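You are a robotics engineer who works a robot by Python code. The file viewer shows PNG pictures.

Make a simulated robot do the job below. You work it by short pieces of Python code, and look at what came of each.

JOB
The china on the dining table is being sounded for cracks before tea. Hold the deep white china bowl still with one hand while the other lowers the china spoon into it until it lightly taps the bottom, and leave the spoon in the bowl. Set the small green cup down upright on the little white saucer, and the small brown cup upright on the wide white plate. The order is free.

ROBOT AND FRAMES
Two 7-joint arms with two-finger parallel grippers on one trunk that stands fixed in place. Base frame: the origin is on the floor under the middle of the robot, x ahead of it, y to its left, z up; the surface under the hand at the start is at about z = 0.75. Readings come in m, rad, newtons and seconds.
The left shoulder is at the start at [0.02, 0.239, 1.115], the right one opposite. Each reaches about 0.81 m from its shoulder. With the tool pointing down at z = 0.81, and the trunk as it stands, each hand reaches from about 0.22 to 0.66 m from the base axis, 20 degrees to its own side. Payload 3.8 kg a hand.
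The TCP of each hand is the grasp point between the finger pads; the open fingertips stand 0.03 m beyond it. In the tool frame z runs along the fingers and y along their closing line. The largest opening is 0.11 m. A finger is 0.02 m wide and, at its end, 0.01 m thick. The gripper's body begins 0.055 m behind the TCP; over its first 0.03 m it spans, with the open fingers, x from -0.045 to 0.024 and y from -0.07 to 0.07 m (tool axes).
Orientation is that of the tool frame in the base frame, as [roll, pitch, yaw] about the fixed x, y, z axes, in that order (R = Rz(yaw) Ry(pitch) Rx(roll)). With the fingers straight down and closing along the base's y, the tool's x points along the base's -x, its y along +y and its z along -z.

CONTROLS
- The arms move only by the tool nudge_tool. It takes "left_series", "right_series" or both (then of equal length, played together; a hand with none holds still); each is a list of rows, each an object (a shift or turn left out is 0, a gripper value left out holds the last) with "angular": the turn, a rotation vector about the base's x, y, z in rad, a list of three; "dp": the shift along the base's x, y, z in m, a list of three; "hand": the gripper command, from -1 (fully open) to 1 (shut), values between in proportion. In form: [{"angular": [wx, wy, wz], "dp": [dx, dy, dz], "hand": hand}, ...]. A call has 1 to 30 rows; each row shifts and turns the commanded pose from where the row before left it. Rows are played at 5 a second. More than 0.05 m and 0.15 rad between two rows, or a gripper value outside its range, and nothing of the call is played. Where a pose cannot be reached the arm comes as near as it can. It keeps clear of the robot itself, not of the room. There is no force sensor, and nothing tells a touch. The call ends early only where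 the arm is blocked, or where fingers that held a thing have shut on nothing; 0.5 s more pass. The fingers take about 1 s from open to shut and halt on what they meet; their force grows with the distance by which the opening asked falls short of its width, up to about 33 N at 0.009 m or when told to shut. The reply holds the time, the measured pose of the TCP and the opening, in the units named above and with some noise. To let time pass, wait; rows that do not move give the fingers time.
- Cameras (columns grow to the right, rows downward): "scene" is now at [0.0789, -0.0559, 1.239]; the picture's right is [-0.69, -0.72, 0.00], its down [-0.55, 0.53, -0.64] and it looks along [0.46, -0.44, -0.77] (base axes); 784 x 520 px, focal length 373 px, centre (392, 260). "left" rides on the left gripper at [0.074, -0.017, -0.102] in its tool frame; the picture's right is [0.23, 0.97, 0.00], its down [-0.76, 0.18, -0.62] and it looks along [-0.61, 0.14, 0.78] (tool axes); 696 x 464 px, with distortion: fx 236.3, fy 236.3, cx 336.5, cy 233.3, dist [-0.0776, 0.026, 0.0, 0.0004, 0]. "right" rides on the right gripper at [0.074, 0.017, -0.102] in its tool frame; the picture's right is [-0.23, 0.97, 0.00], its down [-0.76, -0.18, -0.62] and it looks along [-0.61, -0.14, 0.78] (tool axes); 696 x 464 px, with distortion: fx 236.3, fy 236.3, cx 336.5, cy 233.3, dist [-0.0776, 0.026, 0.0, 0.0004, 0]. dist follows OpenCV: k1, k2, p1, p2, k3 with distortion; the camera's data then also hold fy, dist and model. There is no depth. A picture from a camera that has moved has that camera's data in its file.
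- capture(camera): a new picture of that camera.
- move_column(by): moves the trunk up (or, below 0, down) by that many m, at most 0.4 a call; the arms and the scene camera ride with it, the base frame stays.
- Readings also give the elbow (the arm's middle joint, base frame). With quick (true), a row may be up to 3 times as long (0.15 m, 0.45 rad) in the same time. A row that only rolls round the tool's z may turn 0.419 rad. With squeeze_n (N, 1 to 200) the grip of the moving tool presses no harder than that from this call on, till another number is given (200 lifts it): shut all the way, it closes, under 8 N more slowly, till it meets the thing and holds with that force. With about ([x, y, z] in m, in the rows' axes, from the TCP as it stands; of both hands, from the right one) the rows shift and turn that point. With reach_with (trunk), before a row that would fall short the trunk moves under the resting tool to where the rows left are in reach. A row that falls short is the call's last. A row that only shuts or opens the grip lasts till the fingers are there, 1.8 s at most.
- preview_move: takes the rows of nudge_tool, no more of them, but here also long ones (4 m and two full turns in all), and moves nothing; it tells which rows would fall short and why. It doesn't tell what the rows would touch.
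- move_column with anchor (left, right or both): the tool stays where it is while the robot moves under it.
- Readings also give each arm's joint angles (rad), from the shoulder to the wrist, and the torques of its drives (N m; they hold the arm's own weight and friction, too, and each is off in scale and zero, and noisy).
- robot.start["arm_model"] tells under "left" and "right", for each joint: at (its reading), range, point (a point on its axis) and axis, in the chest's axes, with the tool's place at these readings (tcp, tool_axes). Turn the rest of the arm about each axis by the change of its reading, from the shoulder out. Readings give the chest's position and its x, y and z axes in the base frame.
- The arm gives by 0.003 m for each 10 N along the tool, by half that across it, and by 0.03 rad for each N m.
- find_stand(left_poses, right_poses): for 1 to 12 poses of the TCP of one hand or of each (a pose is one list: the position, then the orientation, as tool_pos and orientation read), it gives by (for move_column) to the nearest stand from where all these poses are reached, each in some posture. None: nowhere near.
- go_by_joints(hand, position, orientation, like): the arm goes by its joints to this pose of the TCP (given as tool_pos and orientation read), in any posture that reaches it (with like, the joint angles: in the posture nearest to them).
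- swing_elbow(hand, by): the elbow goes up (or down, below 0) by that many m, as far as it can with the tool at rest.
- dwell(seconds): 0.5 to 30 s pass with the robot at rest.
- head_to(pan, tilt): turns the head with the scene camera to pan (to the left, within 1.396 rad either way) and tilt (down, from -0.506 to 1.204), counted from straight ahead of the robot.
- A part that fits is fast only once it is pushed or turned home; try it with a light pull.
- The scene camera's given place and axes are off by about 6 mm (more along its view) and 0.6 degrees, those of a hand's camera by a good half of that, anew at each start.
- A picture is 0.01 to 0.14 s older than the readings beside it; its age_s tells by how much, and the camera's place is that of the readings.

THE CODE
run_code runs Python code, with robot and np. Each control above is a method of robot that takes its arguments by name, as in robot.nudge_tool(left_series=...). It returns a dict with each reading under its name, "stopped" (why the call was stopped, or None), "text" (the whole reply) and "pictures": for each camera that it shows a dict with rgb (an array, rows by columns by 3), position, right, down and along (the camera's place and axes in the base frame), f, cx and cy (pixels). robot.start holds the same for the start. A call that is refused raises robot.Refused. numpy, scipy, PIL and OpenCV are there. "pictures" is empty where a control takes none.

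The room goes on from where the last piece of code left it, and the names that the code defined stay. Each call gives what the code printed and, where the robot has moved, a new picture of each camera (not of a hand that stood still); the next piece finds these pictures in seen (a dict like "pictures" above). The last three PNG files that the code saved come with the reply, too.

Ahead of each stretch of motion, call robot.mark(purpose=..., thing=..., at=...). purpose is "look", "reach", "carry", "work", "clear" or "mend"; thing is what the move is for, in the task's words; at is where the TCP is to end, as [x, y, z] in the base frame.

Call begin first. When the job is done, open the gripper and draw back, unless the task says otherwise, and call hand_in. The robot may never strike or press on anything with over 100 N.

Request:
begin()

```text
The code runs in /workdir/runs/start0.
time_s: 0.0
left_tool_pos: [0.4181, -0.0618, 1.1303]
left_orientation: [3.141, 0.0, -3.139]
left_grip_width: 0.1099
left_joint angles: [1.775, -0.054, -1.161, 1.243, 1.648, -2.011, 1.358]
left_joint torques: [15.84, 1.49, 6.92, -0.69, 0.04, 0.18, -0.04]
left_elbow: [0.3304, 0.1943, 1.191]
right_tool_pos: [0.3497, -0.4409, 1.0209]
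right_orientation: [-3.141, 0.001, 3.14]
right_grip_width: 0.11
right_joint angles: [-0.133, 1.976, 0.152, 1.948, 1.948, -1.433, 0.41]
right_joint torques: [5.61, 15.64, 5.47, -0.26, 0.0, -0.03, -0.03]
right_elbow: [0.0674, -0.533, 1.2412]
trunk travel left (down, up): [-0.211, 0.359]
chest position: [0.0002, 0.0006, 1.1147]
chest axes: [[1.0, 0.0004, 0.0], [-0.0004, 1.0, 0.0], [0.0, 0.0, 1.0]]
head pan, tilt: [-0.768, 0.878]
at 0 s; pictures: scene, right, left
```

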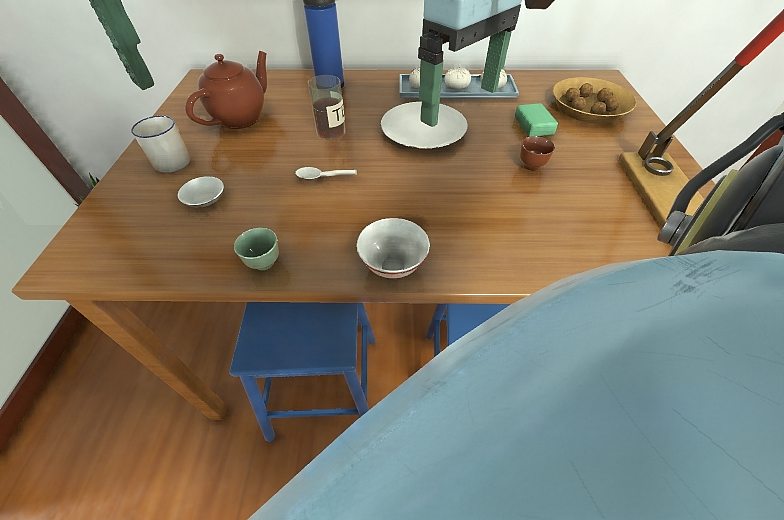

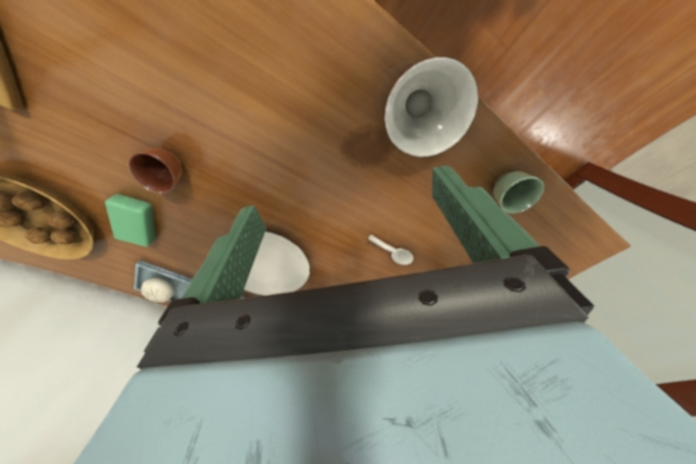

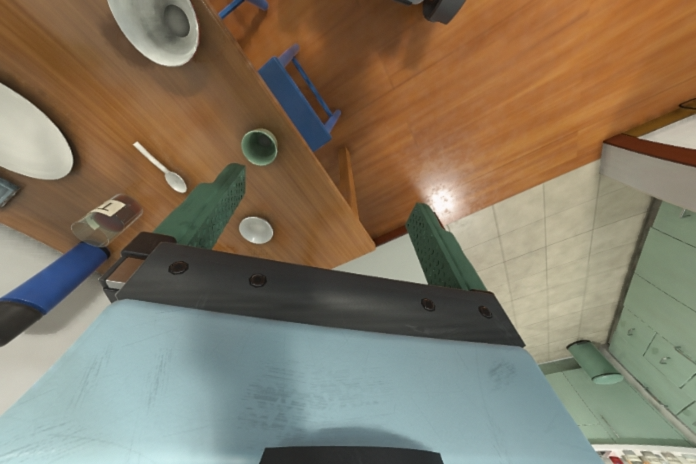

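```python
import cv2, json
from PIL import Image
s=robot.start
for k,v in s.items():
    if k not in('pictures','text'): print(k, v)
for c,p in s['pictures'].items():
    print(c,{k:v for k,v in p.items() if k!='rgb'})
P0=s['pictures']
def crop(p,box,scale,name):
    im=Image.fromarray(p['rgb'] if isinstance(p,dict) else p).crop(box)
    im=im.resize((int(im.width*scale),int(im.height*scale)),Image.BICUBIC)
    im.save(name)
crop(P0['scene'],(110,90,480,300),4,'a.png')
crop(P0['scene'],(360,60,730,290),4,'b.png')
```

```text
stopped None
time_s 0.0
left_tool_pos [0.4181, -0.0618, 1.1303]
left_orientation [3.141, 0.0, -3.139]
left_grip_width 0.1099
left_joint angles [1.775, -0.054, -1.161, 1.243, 1.648, -2.011, 1.358]
left_joint torques [15.84, 1.49, 6.92, -0.69, 0.04, 0.18, -0.04]
left_elbow [0.3304, 0.1943, 1.191]
right_tool_pos [0.3497, -0.4409, 1.0209]
right_orientation [-3.141, 0.001, 3.14]
right_grip_width 0.11
right_joint angles [-0.133, 1.976, 0.152, 1.948, 1.948, -1.433, 0.41]
right_joint torques [5.61, 15.64, 5.47, -0.26, 0.0, -0.03, -0.03]
right_elbow [0.0674, -0.533, 1.2412]
trunk travel left (down, up) [-0.211, 0.359]
chest position [0.0002, 0.0006, 1.1147]
chest axes [[1.0, 0.0004, 0.0], [-0.0004, 1.0, 0.0], [0.0, 0.0, 1.0]]
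head pan, tilt [-0.768, 0.878]
arm_model {'left': {'at': [1.77552, -0.05358, -1.16117, 1.24267, 1.64829, -2.0101, 1.35804], 'range': [[-1.15192, 2.96706], [-0.40143, 2.56563], [-2.56563, 2.56563], [0.03491, 2.51327], [-2.86234, 2.86234], [-2.00713, 2.00713], [-3.00197, 3.00197]], 'point': [[0.02, 0.1698, 0.0], [0.02, 0.2388, 0.0], [0.1146, 0.2336, 0.0196], [0.3314, 0.1944, 0.0767], [0.3784, 0.1174, 0.1192], [0.4174, -0.0615, 0.2052], [0.4174, -0.0615, 0.1502]], 'axis': [[0.0, -1.0, 0.0], [-0.2032, 0.0, 0.9791], [-0.9777, 0.0536, -0.2029], [0.1655, -0.3977, -0.9025], [-0.1928, 0.8844, -0.4251], [-0.9771, -0.2129, 0.0003], [0.0004, -0.0002, 1.0]], 'slides': [False, False, False, False, False, False, False], 'tcp': [0.4173, -0.0615, 0.0152], 'tool_axes': [[-1.0, -0.0017, 0.0004], [-0.0017, 1.0, 0.0002], [-0.0004, 0.0002, -1.0]]}, 'right': {'at': [-0.13212, 1.97536, 0.15132, 1.94866, 1.94761, -1.43274, 0.40963], 'range': [[-1.15192, 2.96706], [-0.40143, 2.56563], [-2.56563, 2.56563], [0.03491, 2.51327], [-2.86234, 2.86234], [-2.00713, 2.00713], [-3.00197, 3.00197]], 'point': [[0.02, -0.1698, 0.0], [0.02, -0.2388, 0.0], [0.025, -0.3277, 0.0377], [0.0663, -0.5334, 0.126], [0.1651, -0.5205, 0.1237], [0.349, -0.4407, 0.0959], [0.349, -0.4408, 0.0409]], 'axis': [[0.0, -1.0, 0.0], [-0.9913, 0.0, 0.1318], [0.0519, -0.9193, 0.3902], [-0.0297, 0.3891, 0.9207], [0.9087, 0.3943, -0.1373], [0.3981, -0.9173, 0.0008], [0.0006, -0.0006, -1.0]], 'slides': [False, False, False, False, False, False, False], 'tcp': [0.3491, -0.4408, -0.0941], 'tool_axes': [[-1.0, 0.0001, -0.0006], [0.0001, 1.0, -0.0006], [0.0006, -0.0006, -1.0]]}}
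scene {'position': array([ 0.0789, -0.0559,  1.239 ]), 'right': array([-0.6943, -0.7197,  0.    ]), 'down': array([-0.5534,  0.5339, -0.6393]), 'along': array([ 0.4601, -0.4439, -0.7689]), 'f': 372.8, 'cx': 392.0, 'cy': 260.0, 'age_s': 0.025}
right {'position': array([ 0.2759, -0.4234,  1.1224]), 'right': array([2.262e-01, 9.741e-01, 3.000e-04]), 'down': array([ 0.7608, -0.177 ,  0.6244]), 'along': array([ 0.6082, -0.141 , -0.7811]), 'f': 236.3, 'cx': 336.5, 'cy': 233.3, 'fy': 236.3, 'dist': array([-0.0776,  0.026 ,  0.    ,  0.0004,  0.    ]), 'model': 'radial', 'age_s': 0.052}
left {'position': array([ 0.3437, -0.0787,  1.2332]), 'right': array([-2.282e-01,  9.736e-01, -7.000e-04]), 'down': array([0.7614, 0.1789, 0.6231]), 'along': array([ 0.6067,  0.1417, -0.7823]), 'f': 236.3, 'cx': 336.5, 'cy': 233.3, 'fy': 236.3, 'dist': array([-0.0776,  0.026 ,  0.    ,  0.0004,  0.    ]), 'model': 'radial', 'age_s': 0.017}
at 0 s; pictures: a.png, b.png
```

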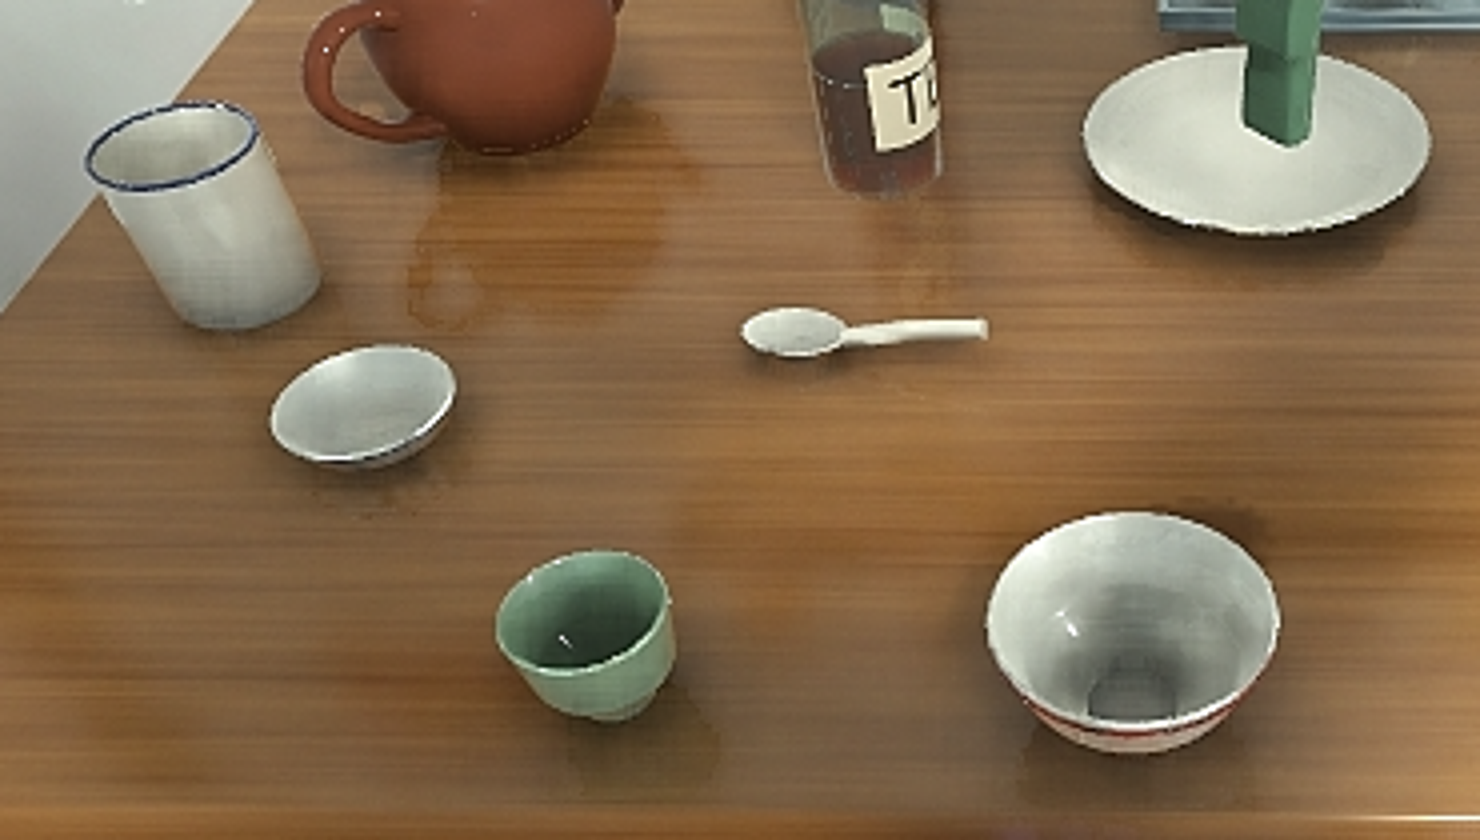

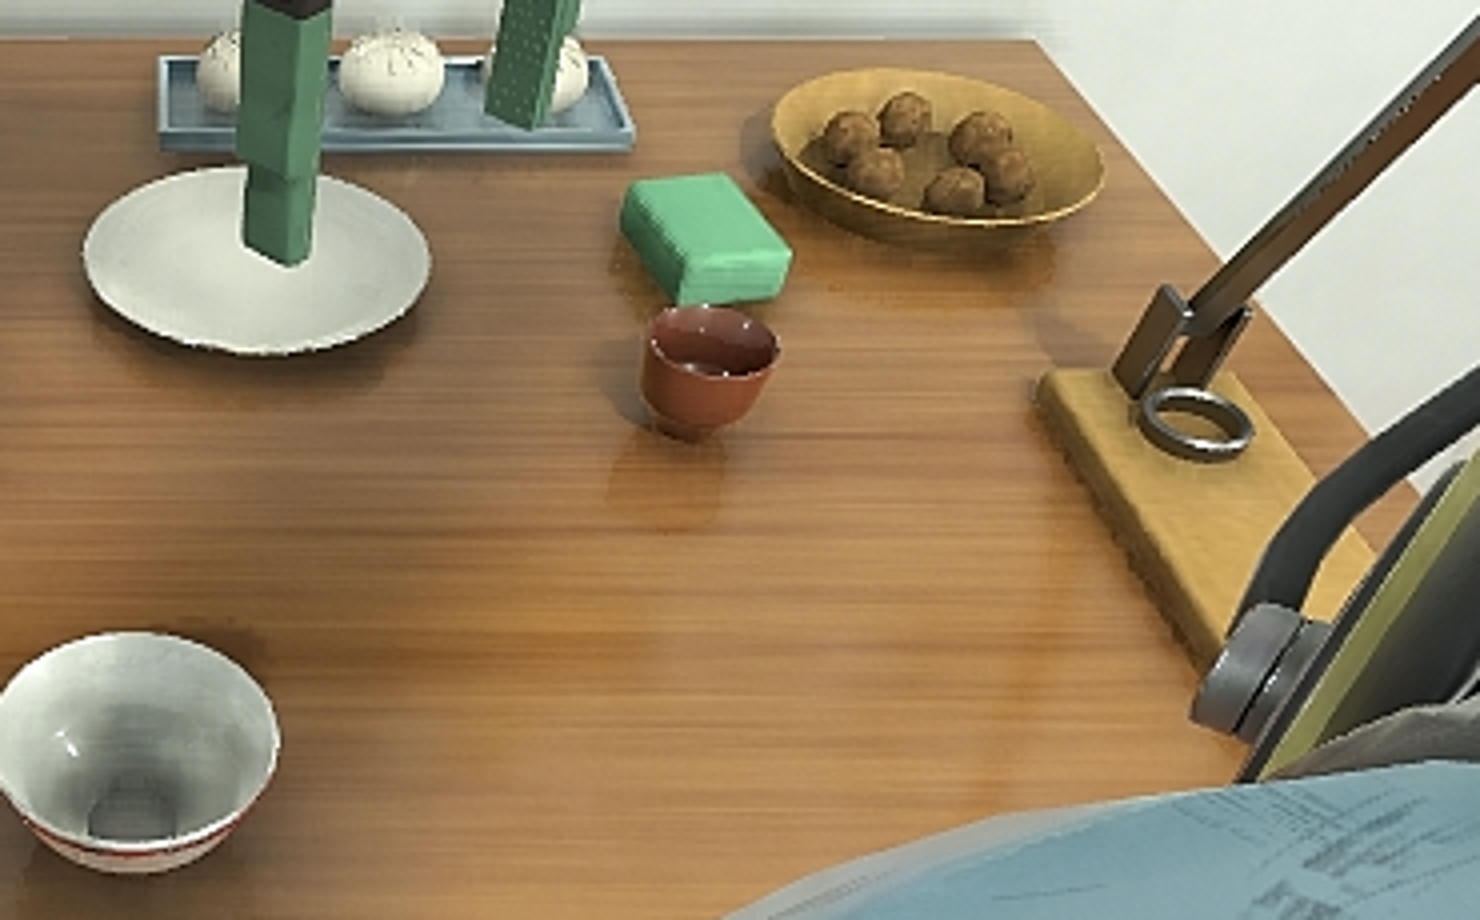

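```python
crop(P0['right'],(350,40,570,280),5,'a.png')
crop(P0['right'],(100,120,330,310),5,'b.png')
crop(P0['left'],(0,0,300,260),4,'c.png')
def ray(p,u,v):
    if 'dist' in p:
        K=np.array([[p['f'],0,p['cx']],[0,p.get('fy',p['f']),p['cy']],[0,0,1]])
        x,y=cv2.undistortPointsIter(np.array([[[u,v]]],float),K,np.array(p['dist']),None,None,(3,100,1e-9))[0,0]
    else:
        x=(u-p['cx'])/p['f'];y=(v-p['cy'])/p['f']
    d=np.array(p['along'])+x*np.array(p['right'])+y*np.array(p['down'])
    return np.array(p['position']),d/np.linalg.norm(d)
def onz(p,u,v,z):
    o,d=ray(p,u,v); return o+d*(z-o[2])/d[2]
def proj(p,X):
    X=np.atleast_2d(X)-np.array(p['position'])
    z=X@np.array(p['along']);x=X@np.array(p['right'])/z;y=X@np.array(p['down'])/z
    if 'dist' in p:
        k1,k2,p1,p2,k3=p['dist'];r2=x*x+y*y;f=1+k1*r2+k2*r2*r2+k3*r2**3
        x,y=x*f+2*p1*x*y+p2*(r2+2*x*x),y*f+p1*(r2+2*y*y)+2*p2*x*y
    return np.c_[p['cx']+p['f']*x,p['cy']+p.get('fy',p['f'])*y]
def tri(obs):
    A=np.zeros((3,3));b=np.zeros(3)
    for p,u,v in obs:
        o,d=ray(p,u,v);M=np.eye(3)-np.outer(d,d);A+=M;b+=M@o
    X=np.linalg.solve(A,b)
    return X,[np.round(proj(p,X)[0]-[u,v],1) for p,u,v in obs]
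```

```text
at 0 s; pictures: a.png, b.png, c.png
```

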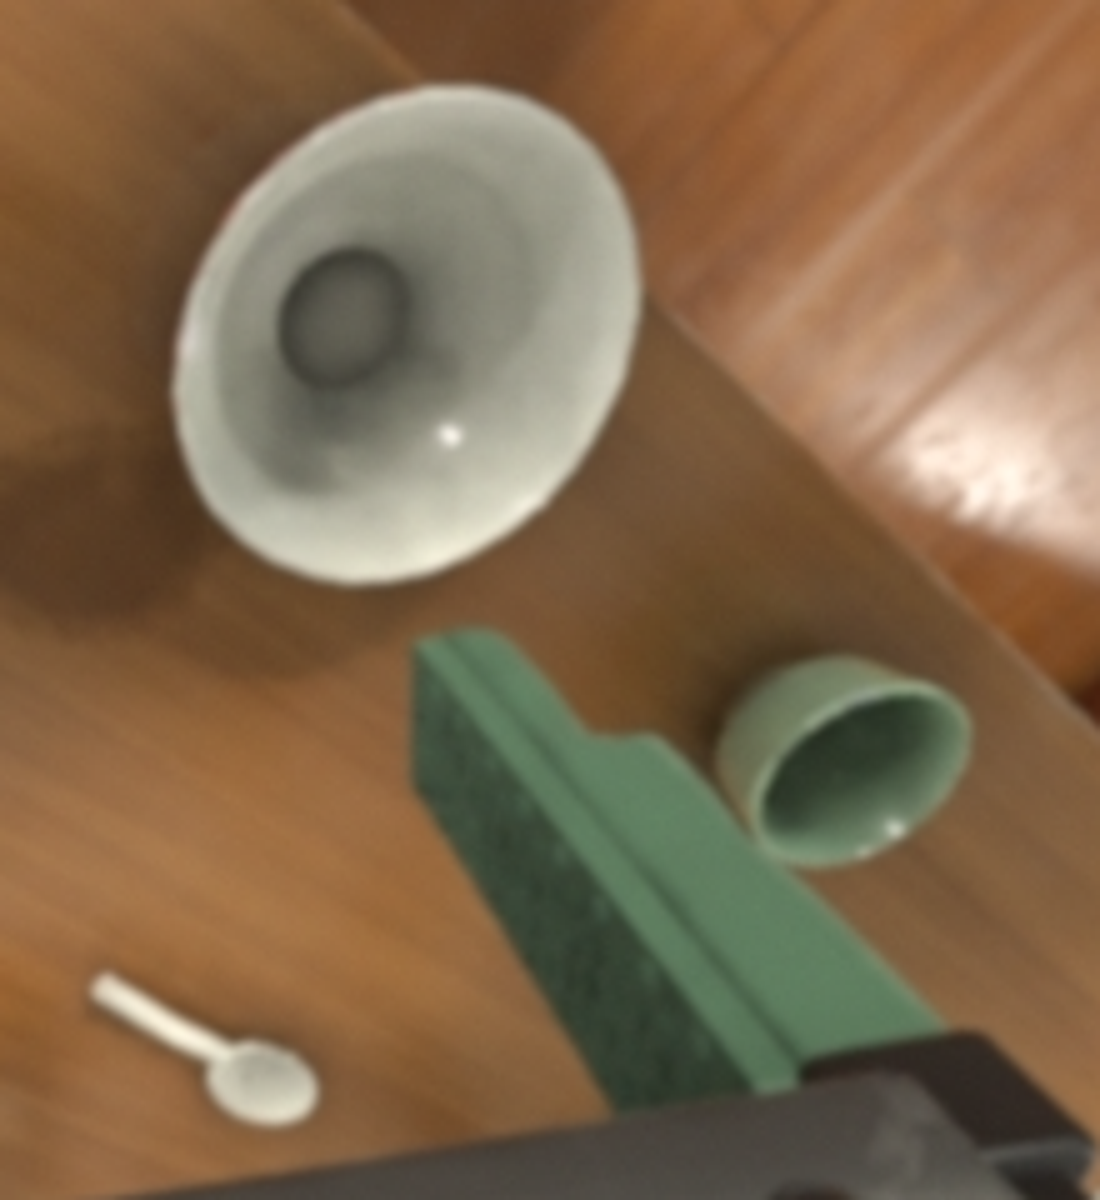

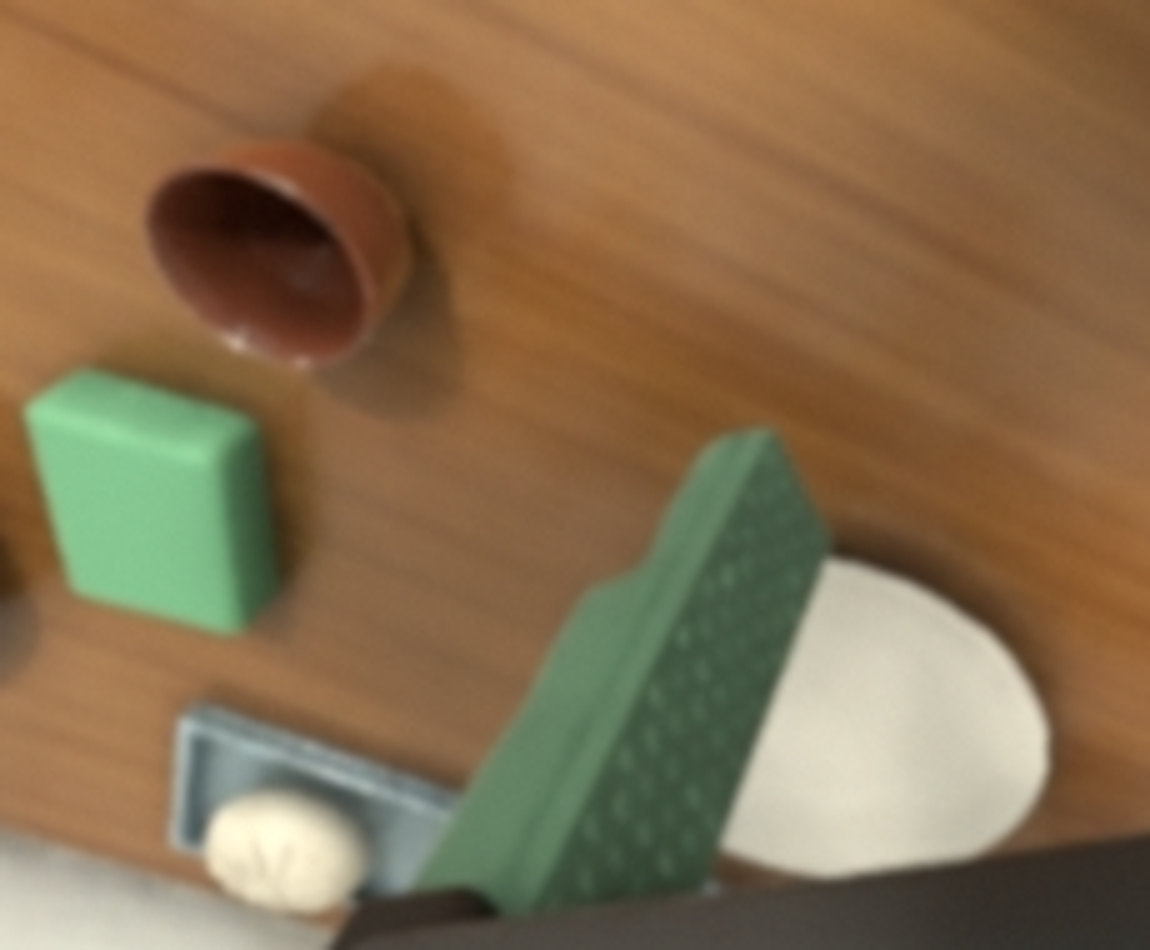

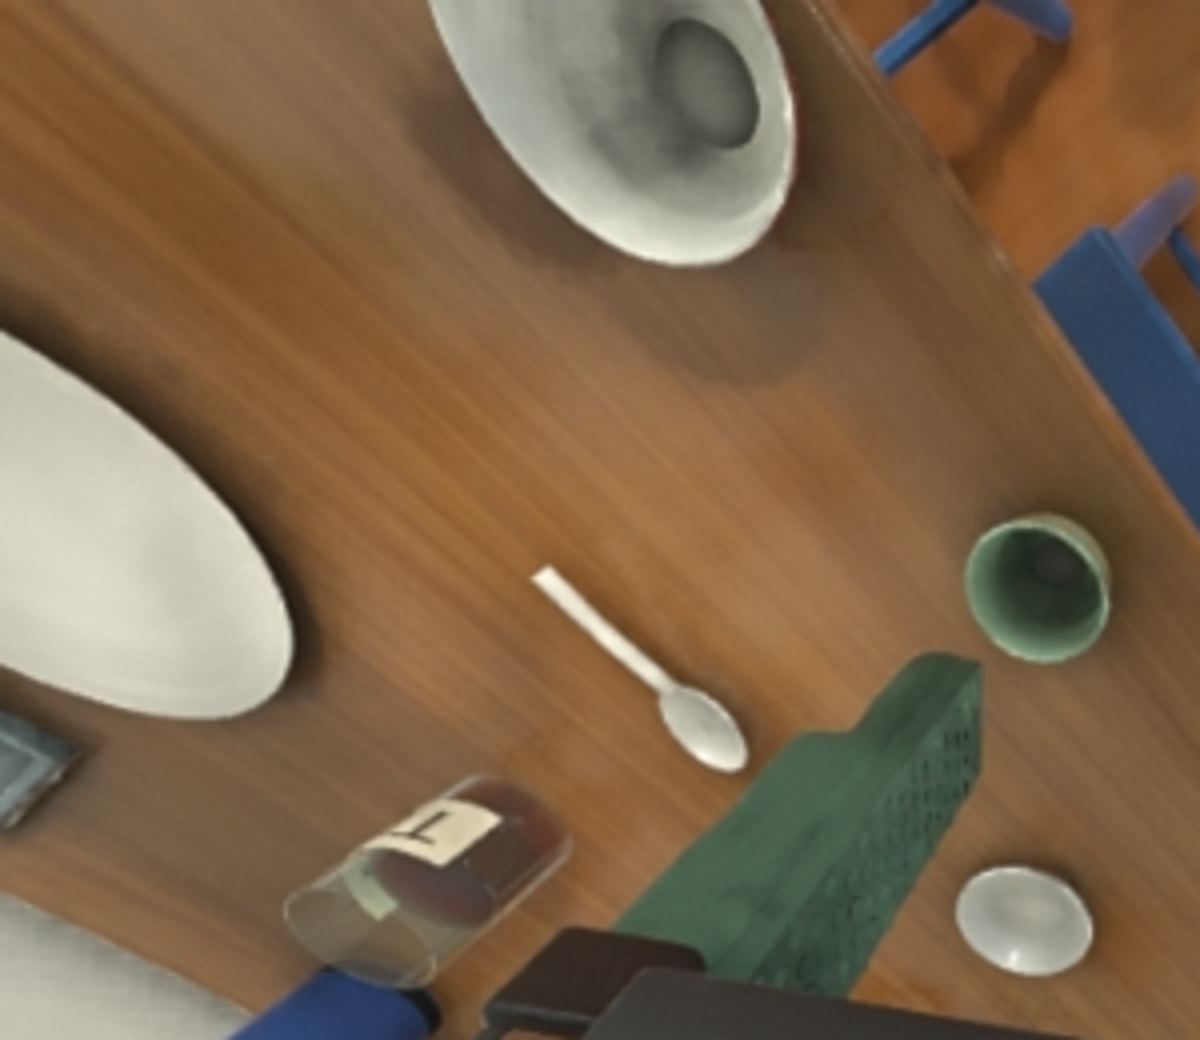

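```python
from scipy.optimize import least_squares
def C(box,sc,pts): return np.array(pts,float)/sc+np.array(box[:2])
sa=lambda pts:C((110,90),4,pts); sb=lambda pts:C((360,60),4,pts)
ra=lambda pts:C((350,40),5,pts); rb=lambda pts:C((100,120),5,pts); la=lambda pts:C((0,0),4,pts)
def circ(c,n=720):
    t=np.linspace(0,2*np.pi,n);return np.c_[c[0]+c[3]*np.cos(t),c[1]+c[3]*np.sin(t),np.full(n,c[2])]
def cres(p,pts,c):
    q=proj(p,circ(c));out=[]
    for u in pts:
        i=np.argmin(((q[:-1]-u)**2).sum(1));t=q[i+1]-q[i];t/=np.linalg.norm(t);d=u-q[i];out.append(t[0]*d[1]-t[1]*d[0])
    return np.array(out)
def fitc(obs,c0):
    r=least_squares(lambda c:np.concatenate([cres(p,pts,c) for p,pts in obs]),c0,x_scale=0.01,diff_step=1e-4)
    return r.x,np.sqrt(np.mean(r.fun**2))
S,Rr,L=P0['scene'],P0['right'],P0['left']
OBS={
'bowl':[(S,sa([(987,625),(1135,512),(1280,620),(1135,730),(1030,547),(1240,547),(1030,698),(1240,695)])),(Rr,ra([(460,84),(640,280),(360,586),(173,390),(290,150),(590,145),(545,500),(220,530)])),(L,la([(432,0),(500,145),(600,237),(690,267),(770,225),(795,130),(757,5)]))],
'bowlbot':[(Rr,ra([(355,248),(410,305),(335,388),(280,330)])),(L,la([(690,18),(655,65),(728,148),(759,105)])),(S,sa([(1088,700),(1176,700),(1132,662)]))],
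'green':[(S,sa([(497,630),(600,550),(670,600),(560,675),(530,577),(640,648)])),(Rr,ra([(752,820),(820,725),(910,683),(970,735),(900,835),(815,867)])),(L,la([(966,580),(1030,525),(1108,600),(1045,662)]))],
'saucer':[(S,sa([(271,420),(400,345),(457,385),(335,463),(320,365),(415,440)])),(L,la([(956,912),(1015,866),(1092,928),(1035,975)]))],
'brown':[(S,sb([(648,338),(705,305),(780,348),(722,378)])),(Rr,rb([(147,220),(210,167),(300,195),(372,300),(305,366),(230,342)]))],
'plate':[(S,sb([(82,258),(230,166),(432,260),(260,353),(130,320),(385,320),(130,197),(380,196)])),(Rr,rb([(840,558),(980,620),(1049,750),(980,855),(840,877),(730,852)])),(L,la([(0,330),(150,430),(260,555),(294,640),(210,718),(100,701),(0,665)]))]}
FIT={}
for k,o in OBS.items():
    c0=np.r_[onz(o[0][0],*o[0][1].mean(0),0.78),0.04]
    FIT[k],e=fitc(o,c0);print(k,FIT[k].round(4),e)
print('handle end',tri([(S,*sa([(987,328)])[0]),(Rr,*ra([(98,984)])[0]),(L,*la([(540,572)])[0])]))
print('neck',tri([(S,*sa([(846,335)])[0]),(Rr,*ra([(222,1056)])[0]),(L,*la([(669,688)])[0])]))
print('tip',tri([(S,*sa([(741,332)])[0]),(Rr,*ra([(310,1105)])[0]),(L,*la([(741,767)])[0])]))
print('corner',tri([(S,12,291),(Rr,631,245),(L,375,248)]))
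for n,uv in dict(c1=(12,291),c2=(191,69),c3=(619,70),edge=(500,295),glass=(331,132),teapot=(238,120),mug=(171,163),thermos=(328,85),soap=(537,128),press=(622,160),press2=(668,230)).items(): print(n,onz(S,*uv,0.75).round(3))
```

```text
bowl [ 0.3583 -0.3269  0.814   0.0558] 1.1365875122655607
bowlbot [ 0.3584 -0.3263  0.7638  0.018 ] 0.576420204132724
green [ 0.5143 -0.1791  0.806   0.0326] 1.3057781815658138
saucer [ 0.7413 -0.186   0.771   0.0433] 1.535642196336073
brown [ 0.348  -0.7133  0.8153  0.031 ] 1.2257702919184388
plate [ 0.5924 -0.6538  0.7857  0.0977] 0.7910890276262212
handle end (array([ 0.56212559, -0.42665822,  0.78451868]), [array([ 0.5, -0.5]), array([-0. ,  0.5]), array([ 1.1, -0.3])])
neck (array([ 0.62015612, -0.38261049,  0.77268018]), [array([ 0.8, -0.9]), array([0.1, 0. ]), array([1.3, 0. ])])
tip (array([ 0.66015619, -0.34821142,  0.77214952]), [array([ 1.5, -1.4]), array([0. , 0.8]), array([ 2.4, -0.6])])
corner (array([0.74113971, 0.13257076, 0.7538578 ]), [array([ 6.3, -3.2]), array([-1.2, -0.2]), array([3.6, 0.5])])
c1 [0.746 0.143 0.75 ]
c2 [ 1.318 -0.421  0.75 ]
c3 [ 0.431 -1.33   0.75 ]
edge [ 0.201 -0.411  0.75 ]
glass [ 0.759 -0.509  0.75 ]
teapot [ 0.962 -0.377  0.75 ]
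mug [ 0.903 -0.183  0.75 ]
thermos [ 0.954 -0.651  0.75 ]
soap [ 0.427 -0.879  0.75 ]
press [ 0.226 -0.9    0.75 ]
press2 [ 0.073 -0.751  0.75 ]
at 0 s; pictures: none, as the robot has not moved
```

```python
from scipy.spatial.transform import Rotation as Ro
from PIL import ImageDraw
def Rof(e): return Ro.from_euler('xyz',e).as_matrix()
def overlay(p,box,sc,name,curves=(),pts=()):
    im=Image.fromarray(np.clip(p['rgb'],0,255).astype(np.uint8)).crop(box);im=im.resize((int(im.width*sc),int(im.height*sc)),Image.BICUBIC)
    d=ImageDraw.Draw(im)
    for c in curves:
        q=(proj(p,c)-box[:2])*sc; d.line([tuple(x) for x in q],fill=(255,0,255),width=1)
    for X in pts:
        q=((proj(p,X)-box[:2])*sc)[0]; d.ellipse([q[0]-3,q[1]-3,q[0]+3,q[1]+3],outline=(255,0,0))
    im.save(name)
def tips(st,h):
    R=Rof(st[h+'_orientation']);p=np.array(st[h+'_tool_pos']);w=st[h+'_grip_width']/2
    return [p+R@np.array([x,sy*(w+t),0.03]) for x in(-.01,.01) for sy in(-1,1) for t in (0,0.01)]
overlay(Rr,(200,140,520,290),4,'a.png',pts=tips(s,'right'))
overlay(L,(180,130,500,280),4,'b.png',pts=tips(s,'left'))
overlay(S,(80,0,580,150),3,'c.png',pts=tips(s,'left')+tips(s,'right'))
r=robot.capture(camera='scene');print(r['text'])
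```

```text
taken
at 0 s; pictures: a.png, b.png, c.png
```

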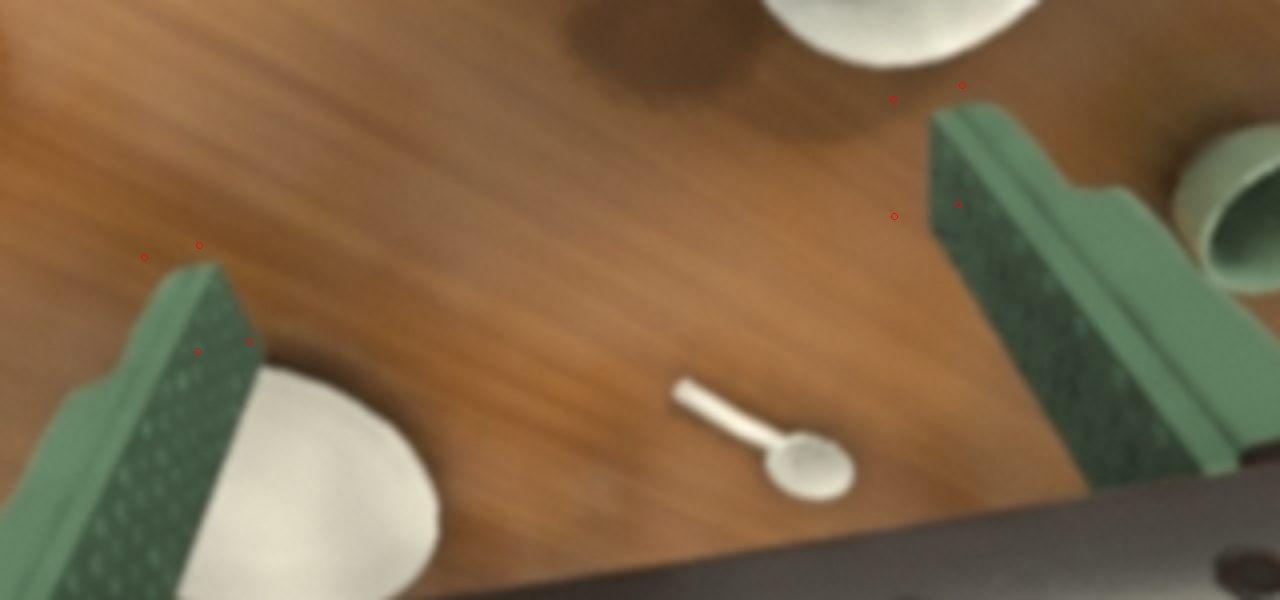

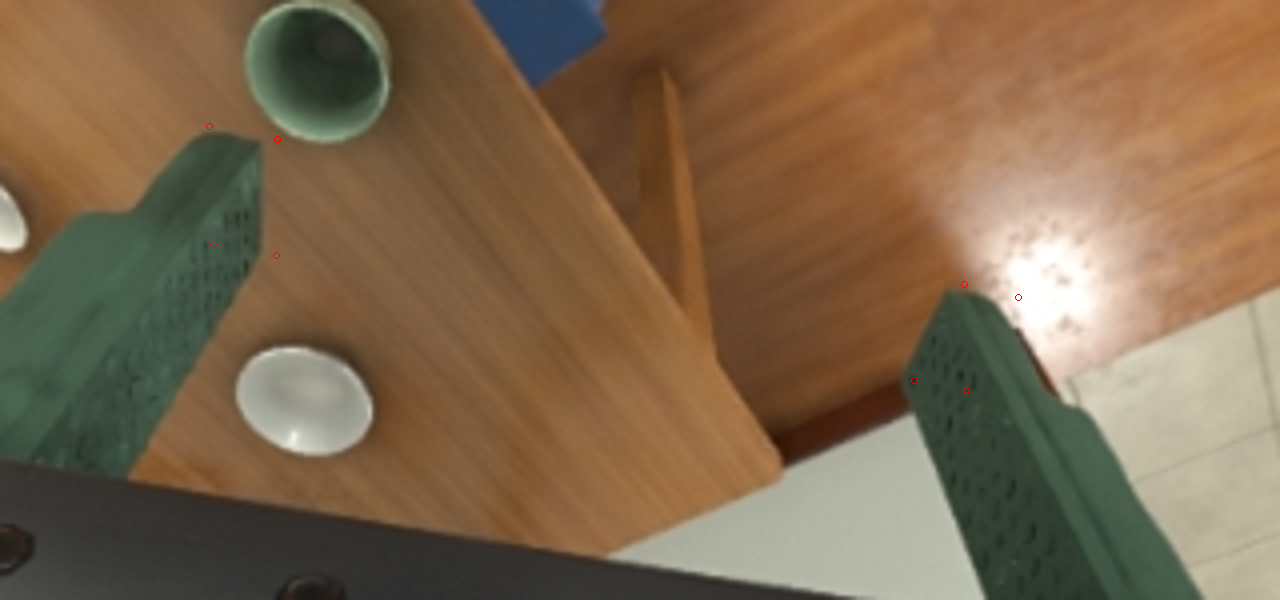

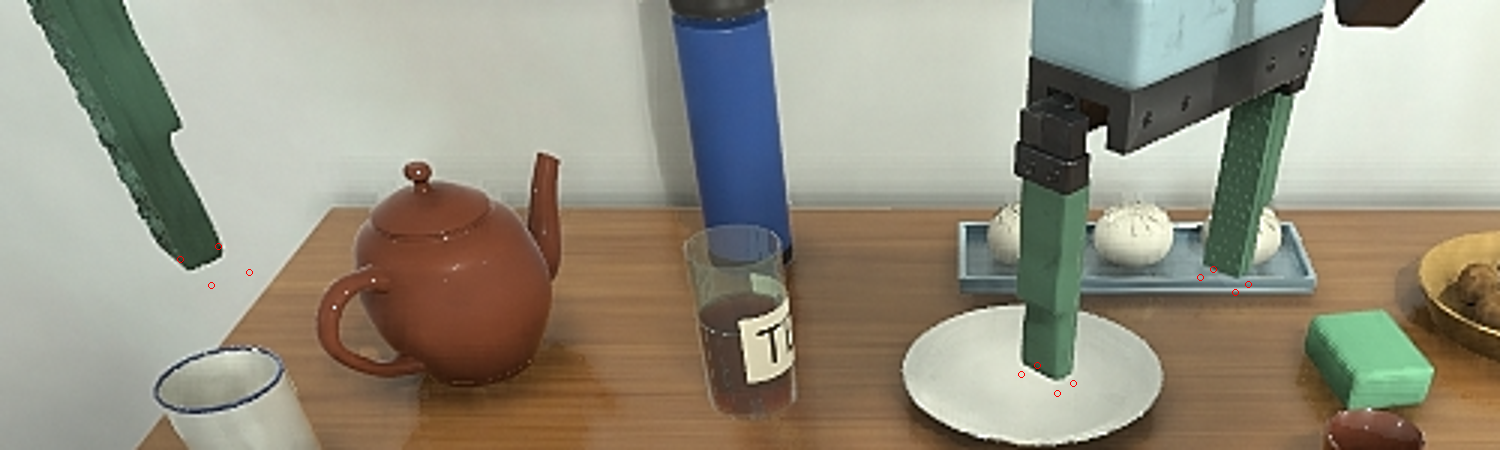

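```python
CAM={'scene':np.zeros(6),'left':np.zeros(6),'right':np.zeros(6)}
def cor(p,cam,e=None):
    e=CAM[cam] if e is None else e
    M=np.c_[p['right'],p['down'],p['along']]
    M2=M@Ro.from_rotvec(e[:3]).as_matrix()
    q=dict(p);q['position']=np.array(p['position'])+M@e[3:];q['right'],q['down'],q['along']=M2.T
    return q
V={'S0':('scene',S),'R0':('right',Rr),'L0':('left',L)}
nm=lambda p:'S0' if p is S else 'R0' if p is Rr else 'L0'
CO=[(k,nm(p),pts) for k,o in OBS.items() for p,pts in o]
PO=[('hend','S0',sa([(987,328)])[0]),('hend','R0',ra([(98,984)])[0]),('hend','L0',la([(540,572)])[0]),
('neck','S0',sa([(846,335)])[0]),('neck','R0',ra([(222,1056)])[0]),('neck','L0',la([(669,688)])[0]),
('tip','S0',sa([(741,332)])[0]),('tip','R0',ra([(310,1105)])[0]),('tip','L0',la([(741,767)])[0]),
('corner','S0',np.array([12,291.])),('corner','R0',np.array([631,245.])),('corner','L0',np.array([375.5,249.5])),
('trayR','S0',sb([(635,131)])[0]),('trayR','R0',rb([(180,718)])[0]),
('trayL','S0',sb([(158,131)])[0]),('trayL','L0',la([(70,762)])[0])]
PT={}
for k in set(x[0] for x in PO): PT[k]=tri([(V[v][1],*uv) for kk,v,uv in PO if kk==k])[0]
# fingertip corners: (view,state,hand,x,ysign,extra,uv)
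FO=[('R0',s,'right',.01,-1,0,C((200,140),4,[(217,260)])[0]),('R0',s,'right',-.01,-1,0,C((200,140),4,[(268,353)])[0]),
('R0',s,'right',.01,1,0,C((200,140),4,[(930,113)])[0]),('R0',s,'right',-.01,1,0,C((200,140),4,[(931,230)])[0]),
('L0',s,'left',.01,-1,0,C((180,130),4,[(264,141)])[0]),('L0',s,'left',-.01,-1,0,C((180,130),4,[(263,254)])[0]),
('L0',s,'left',.01,1,0,C((180,130),4,[(947,288)])[0]),('L0',s,'left',-.01,1,0,C((180,130),4,[(900,380)])[0]),
('S0',s,'right',.01,1,0.009,C((80,0),3,[(1059,379)])[0]),('S0',s,'right',.01,-1,0,C((80,0),3,[(1240,277)])[0]),('S0',s,'right',-.01,-1,0,C((80,0),3,[(1203,264)])[0]),
('S0',s,'left',.01,-1,0,C((80,0),3,[(188,270)])[0])]
def BA(verbose=True):
    ck=list(FIT);pk=list(PT);cams=list(CAM);vk=list(V)
    x0=np.concatenate([CAM[c] for c in cams]+[FIT[k] for k in ck]+[PT[k] for k in pk]+[np.zeros(6*len(vk))]+[[0]])
    def unp(x):
        i=0;E={c:x[6*j:6*j+6] for j,c in enumerate(cams)};i=18
        F={k:x[i+4*j:i+4*j+4] for j,k in enumerate(ck)};i+=4*len(ck)
        Q={k:x[i+3*j:i+3*j+3] for j,k in enumerate(pk)};i+=3*len(pk)
        W={k:x[i+6*j:i+6*j+6] for j,k in enumerate(vk)}
        return E,F,Q,W,x[-1]
    def res(x,show=False):
        E,F,Q,W,dz=unp(x);PP={v:cor(p,c,E[c]+W[v]) for v,(c,p) in V.items()};o=[]
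        for k,v,pts in CO:
            o.append(cres(PP[v],pts,F[k])/0.6)
            if show: print(k,v,(o[-1]*.6).round(1))
        for k,v,uv in PO:
            o.append((proj(PP[v],Q[k])[0]-uv)/0.7)
            if show: print(k,v,(o[-1]*.7).round(1))
        for v,st,h,xx,sy,t,uv in FO:
            X=np.array(st[h+'_tool_pos'])+Rof(st[h+'_orientation'])@[xx,sy*(st[h+'_grip_width']/2+t),0.03+dz]
            o.append((proj(PP[v],X)[0]-uv)/1.0)
            if show: print('f',v,o[-1].round(1))
        for c in cams: o.append(E[c]/(np.array([.007]*3+[.004,.004,.007])*(1 if c=='scene' else .6)))
        for v in vk: o.append(W[v]/np.array([.001]*3+[.0004]*3))
        o.append([dz/0.001])
        return np.concatenate(o)
    def jac(x):
        r0=res(x);return np.array([(res(x+1e-5*e)-r0)/1e-5 for e in np.eye(len(x))]).T
    r=least_squares(res,x0,jac=jac,loss='soft_l1',f_scale=2,x_scale=0.01,max_nfev=12)
    E,F,Q,W,dz=unp(r.x);CAM.update(E);FIT.update(F);PT.update(Q)
    if verbose: res(r.x,True)
    for d in(CAM,FIT,PT):
        for k,v in d.items(): print(k,v.round(4))
    print('dz',dz)
np.set_printoptions(suppress=True,linewidth=160)
BA()
```

```text
bowl S0 [ 0.1  0.1 -0.1  0.1 -0.5 -0.2  0.1 -0.1]
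bowl R0 [ 0.4  0.4  0.6 -0.  -0.1 -0.   0.1  1.1]
bowl L0 [-1.   0.5 -0.4 -0.3 -0.4  0.1 -0.8]
bowlbot R0 [-0.2 -0.4 -0.4 -0. ]
bowlbot L0 [ 0.4 -0.1  0.   0.5]
bowlbot S0 [ 0.1 -0.4  0.9]
green S0 [ 0.1  0.3  0.4  0.2 -0.6  0.1]
green R0 [ 0.1 -1.7  0.5  0.  -0.3  0.3]
green L0 [-0.  -0.5  0.1 -0.1]
saucer S0 [-0.   0.3 -0.3  0.3 -0.2 -0. ]
saucer L0 [ 0.1  0.2 -0.3  0.2]
brown S0 [-0.2  0.   0.5  0.1]
brown R0 [-0.2 -0.3  0.2 -0.   0.1  0. ]
plate S0 [ 0.2 -0.   0.2  0.4  0.3 -1.  -1.2 -0.1]
plate R0 [ 0.4  0.6 -0.6  0.4 -0.   0.1]
plate L0 [-0.5  0.1 -0.5  0.2 -0.1 -0.1  0.4]
hend S0 [0.1 0.4]
hend R0 [0.1 0.5]
hend L0 [-0.1 -0.1]
neck S0 [0.1 0.2]
neck R0 [ 0.1 -0. ]
neck L0 [-0.2  0.2]
tip S0 [ 0.5 -0.2]
tip R0 [-0.   0.6]
tip L0 [ 0.8 -0.4]
corner S0 [0.3 0.2]
corner R0 [0.1 0.8]
corner L0 [ 0.5 -0. ]
trayR S0 [0.2 0.2]
trayR R0 [0.2 0.1]
trayL S0 [-0.4  0.8]
trayL L0 [-0.4  0.3]
f R0 [ 0.4 -0.2]
f R0 [0.2 0.7]
f R0 [-0.1 -0.5]
f R0 [-0.8 -0.1]
f L0 [-0.1 -0.2]
f L0 [-0.1  0.5]
f L0 [ 0.2 -0.5]
f L0 [-0.2  0.2]
f S0 [0.6 0.5]
f S0 [-0.1  0.6]
f S0 [ 0.1 -0.1]
f S0 [-0.6 -0.3]
scene [ 0.0013  0.0002  0.0072 -0.0009  0.0014  0.0092]
left [ 0.0007  0.008  -0.0009  0.0011  0.0003 -0.001 ]
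right [-0.003  -0.0025  0.0008 -0.0037 -0.0027  0.0025]
bowl [ 0.3599 -0.3291  0.8063  0.0563]
bowlbot [ 0.3598 -0.3284  0.7545  0.0184]
green [ 0.5176 -0.1807  0.7992  0.0328]
saucer [ 0.7408 -0.1868  0.7689  0.0427]
brown [ 0.3504 -0.7272  0.8013  0.032 ]
plate [ 0.6007 -0.664   0.7728  0.1001]
trayR [ 0.5308 -0.9475  0.7695]
hend [ 0.5682 -0.4315  0.7739]
neck [ 0.6271 -0.3867  0.7623]
corner [0.7503 0.1366 0.7468]
tip [ 0.6677 -0.3518  0.7619]
trayL [ 0.7555 -0.7377  0.7622]
dz -0.00038394887593728744
at 0 s; pictures: none, as the robot has not moved
```

```python
R0=np.diag([-1.,1,-1])
def ori(yaw,tilt,side=0): return Ro.from_euler('z',yaw,degrees=True).as_matrix()@Ro.from_euler('y',-tilt,degrees=True).as_matrix()@Ro.from_euler('x',side,degrees=True).as_matrix()@R0
def pose(p,R): return list(map(float,p))+list(map(float,Ro.from_matrix(R).as_euler('xyz')))
for t in (35,40,45,50):
    ps=[pose([.345,-.72,.80],ori(-50,t)),pose([.593,-.659,.807],ori(-36,t)),pose([.509,-.181,.80],ori(4,t)),pose([.732,-.187,.805],ori(4,t)),pose([.732,-.187,.85],ori(4,t))]
    print(t,robot.find_stand(right_poses=ps)['text'])
def row(p0,R0_,p1,R1): return {'dp':list(map(float,np.array(p1)-p0)),'angular':list(map(float,Ro.from_matrix(R1@R0_.T).as_rotvec()))}
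def prev(h,st,wps):
    p=np.array(st[h+'_tool_pos']);R=Rof(st[h+'_orientation']);rows=[]
    for q,Q in wps: rows.append(row(p,R,q,Q));p=np.array(q);R=Q
    return robot.preview_move(**{h+'_series':rows})
for t in (42,50):
    r=prev('right',s,[([.31,-.68,.87],ori(-50,t)),([.345,-.72,.80],ori(-50,t)),([.593,-.659,.807],ori(-36,t)),([.57,-.43,.78],ori(38,35)),([.509,-.181,.80],ori(4,t)),([.732,-.187,.805],ori(4,t))])
    print(r['text'])
```

```text
35 by: None
40 by: None
45 by: -0.1
50 by: -0.1
every row is in reach
every row is in reach
at 0 s; pictures: scene
```

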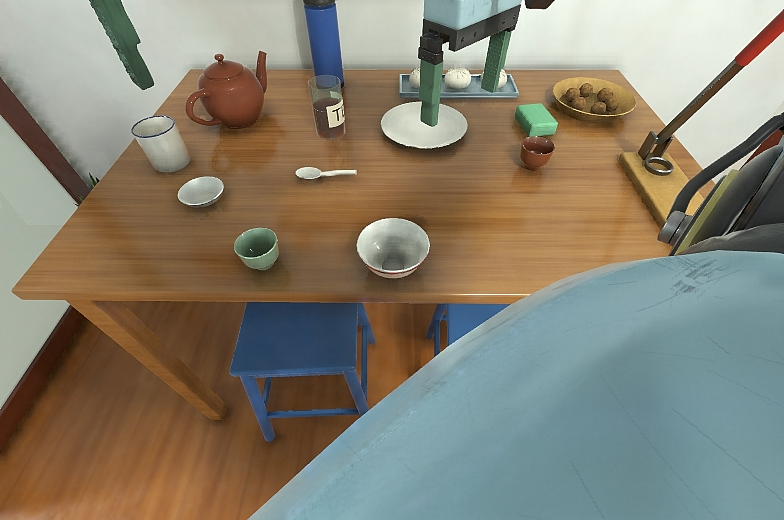

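```python
from scipy.spatial.transform import Slerp
from scipy.ndimage import gaussian_filter1d
ST=dict(s)
def upd(r,show=True):
    global ST
    ST={**ST,**r}
    if show: print(r['text'])
    return r
def cur(h): return np.array(ST[h+'_tool_pos']),Rof(ST[h+'_orientation'])
def path(h,wps,n=None,v=0.035,w=0.11,blend=0.02,hand=None,start=None):
    p0,Q0=start or cur(h)
    Ps=[p0]+[np.array(a,float) for a,b in wps];Qs=[Q0]
    for a,b in wps: Qs.append(Qs[-1] if b is None else b)
    d=[max(np.linalg.norm(Ps[i+1]-Ps[i])/v,Ro.from_matrix(Qs[i+1]@Qs[i].T).magnitude()/w,1e-3) for i in range(len(wps))]
    T=np.r_[0,np.cumsum(d)];N=600;t=np.linspace(0,T[-1],N)
    X=np.c_[[np.interp(t,T,np.array(Ps)[:,k]) for k in range(3)]].T
    q=Slerp(T,Ro.from_matrix(Qs))(t).as_quat()
    for i in range(1,N):
        if q[i]@q[i-1]<0:q[i]*=-1
    Z=np.c_[X,q]
    if len(wps)>1 and blend>0:
        Zp=np.r_[2*Z[0]-Z[:0:-1],Z,2*Z[-1]-Z[-2::-1]]
        Z=gaussian_filter1d(Zp,blend/v/T[-1]*N,axis=0)[N-1:2*N-1]
    if n is None: n=int(np.ceil(T[-1]))+3
    a=min(.5,3/n);u=np.linspace(0,1,1001);vel=np.minimum(1,np.minimum(u,1-u)/a);vel=(1-np.cos(np.pi*vel))/2*.5+.5*vel
    sc=np.cumsum(vel);sc=(sc-sc[0])/(sc[-1]-sc[0]);k=np.interp(np.linspace(0,1,n+1),u,sc)*(N-1)
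    Zs=np.c_[[np.interp(k,np.arange(N),Z[:,j]) for j in range(7)]].T
    PQ=[(z[:3],Ro.from_quat(z[3:]).as_matrix()) for z in Zs]
    rows=[row(*PQ[i],*PQ[i+1]) for i in range(n)]
    if hand is not None:
        if np.isscalar(hand): rows[0]['hand']=float(hand)
        else: rows[hand[0]]['hand']=float(hand[1])
    return rows,PQ
def hv(wd): return float(1-2*wd/0.11)
Rb=ori(-48,45);zb=Rb[:,2]
gb=FIT['brown'][:3]+[0,0,-0.010]-0.012*zb
pre=gb-0.085*zb
print(gb,pre)
robot.mark(purpose='reach',thing='small brown cup',at=list(map(float,gb)))
upd(robot.move_column(by=-0.1),False)
rows,PQ=path('right',[(pre,Rb)])
pv=robot.preview_move(right_series=rows);print(len(rows),pv['text'])
if 'every row' in pv['text']: upd(robot.nudge_tool(right_series=rows))
```

```text
[ 0.34471906 -0.72087036  0.79980018] [ 0.30450159 -0.67620433  0.85990426]
14 every row is in reach
time_s: 5.0
left_tool_pos: [0.4182, -0.0613, 1.0287]
left_orientation: [3.141, 0.0, -3.139]
left_grip_width: 0.1099
left_joint angles: [1.77, -0.054, -1.155, 1.244, 1.642, -2.012, 1.36]
left_joint torques: [15.85, 1.37, 7.0, -0.65, 0.06, 0.17, -0.04]
left_elbow: [0.3293, 0.1948, 1.0912]
right_tool_pos: [0.3057, -0.6758, 0.8577]
right_orientation: [3.14, 0.781, 2.306]
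right_grip_width: 0.11
right_joint angles: [0.684, 2.058, -1.121, 1.976, 0.906, -0.698, 1.381]
right_joint torques: [1.85, 16.35, 5.5, -0.02, -0.38, 0.09, -0.01]
right_elbow: [-0.0479, -0.5384, 1.1227]
right joints allow a turn about the tool's z of: [1.92, -6.283]
trunk travel left (down, up): [-0.111, 0.459]
chest position: [0.0011, -0.0005, 1.0155]
chest axes: [[1.0, 0.0, 0.0], [0.0, 1.0, 0.0001], [0.0, -0.0001, 1.0]]
head pan, tilt: [-0.768, 0.878]
at 5 s; pictures: scene, right, left
```

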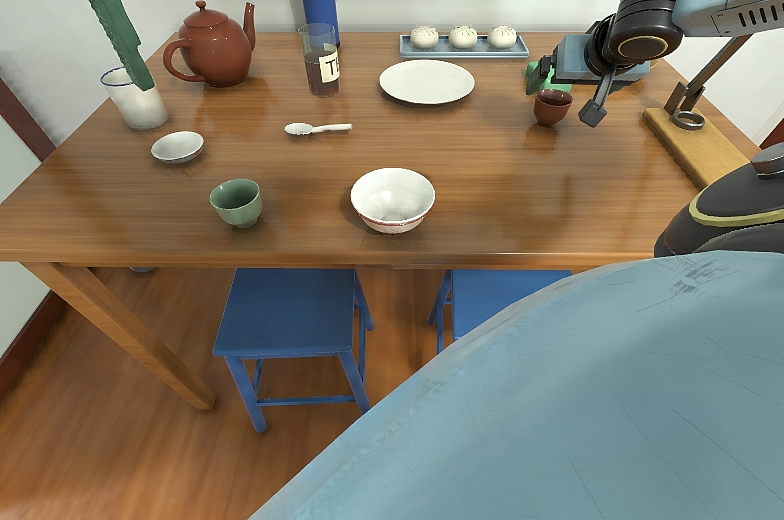

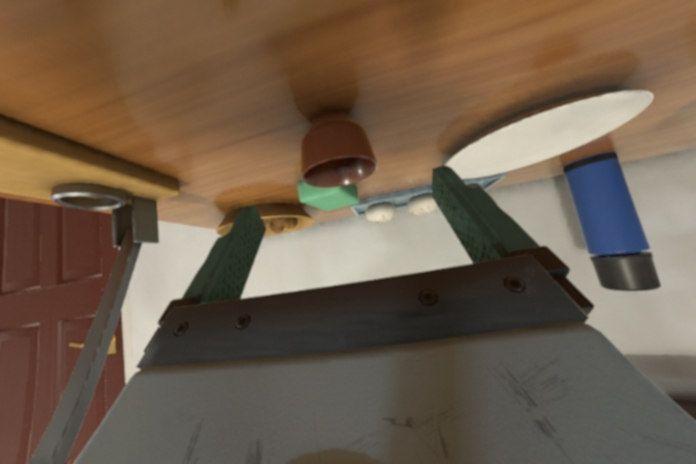

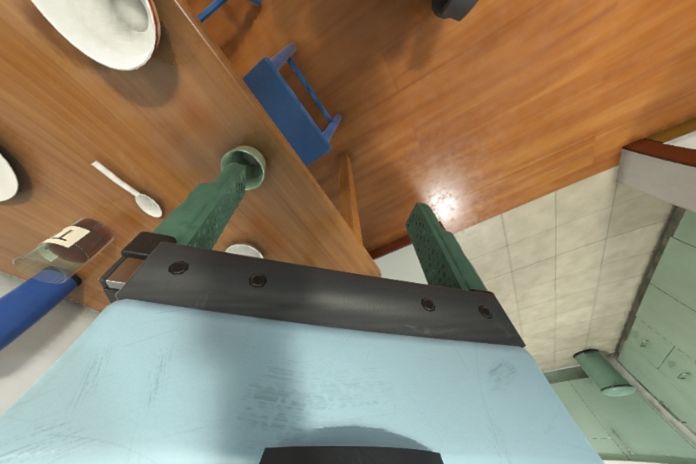

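```python
P1=dict(seen);s1=dict(ST)
cs=[circ(FIT[k]) for k in FIT]
overlay(cor(P1['right'],'right'),(280,90,400,210),8,'a.png',curves=[circ(FIT['brown']),circ([*FIT['brown'][:2],.75,.018])])
overlay(cor(P1['right'],'right'),(420,60,680,200),5,'b.png',curves=[circ(FIT['plate'])])
overlay(cor(P1['scene'],'scene'),(140,40,500,250),4,'c.png',curves=cs,pts=[PT[k] for k in('hend','neck','tip')])
```

```text
at 5 s; pictures: a.png, b.png, c.png
```

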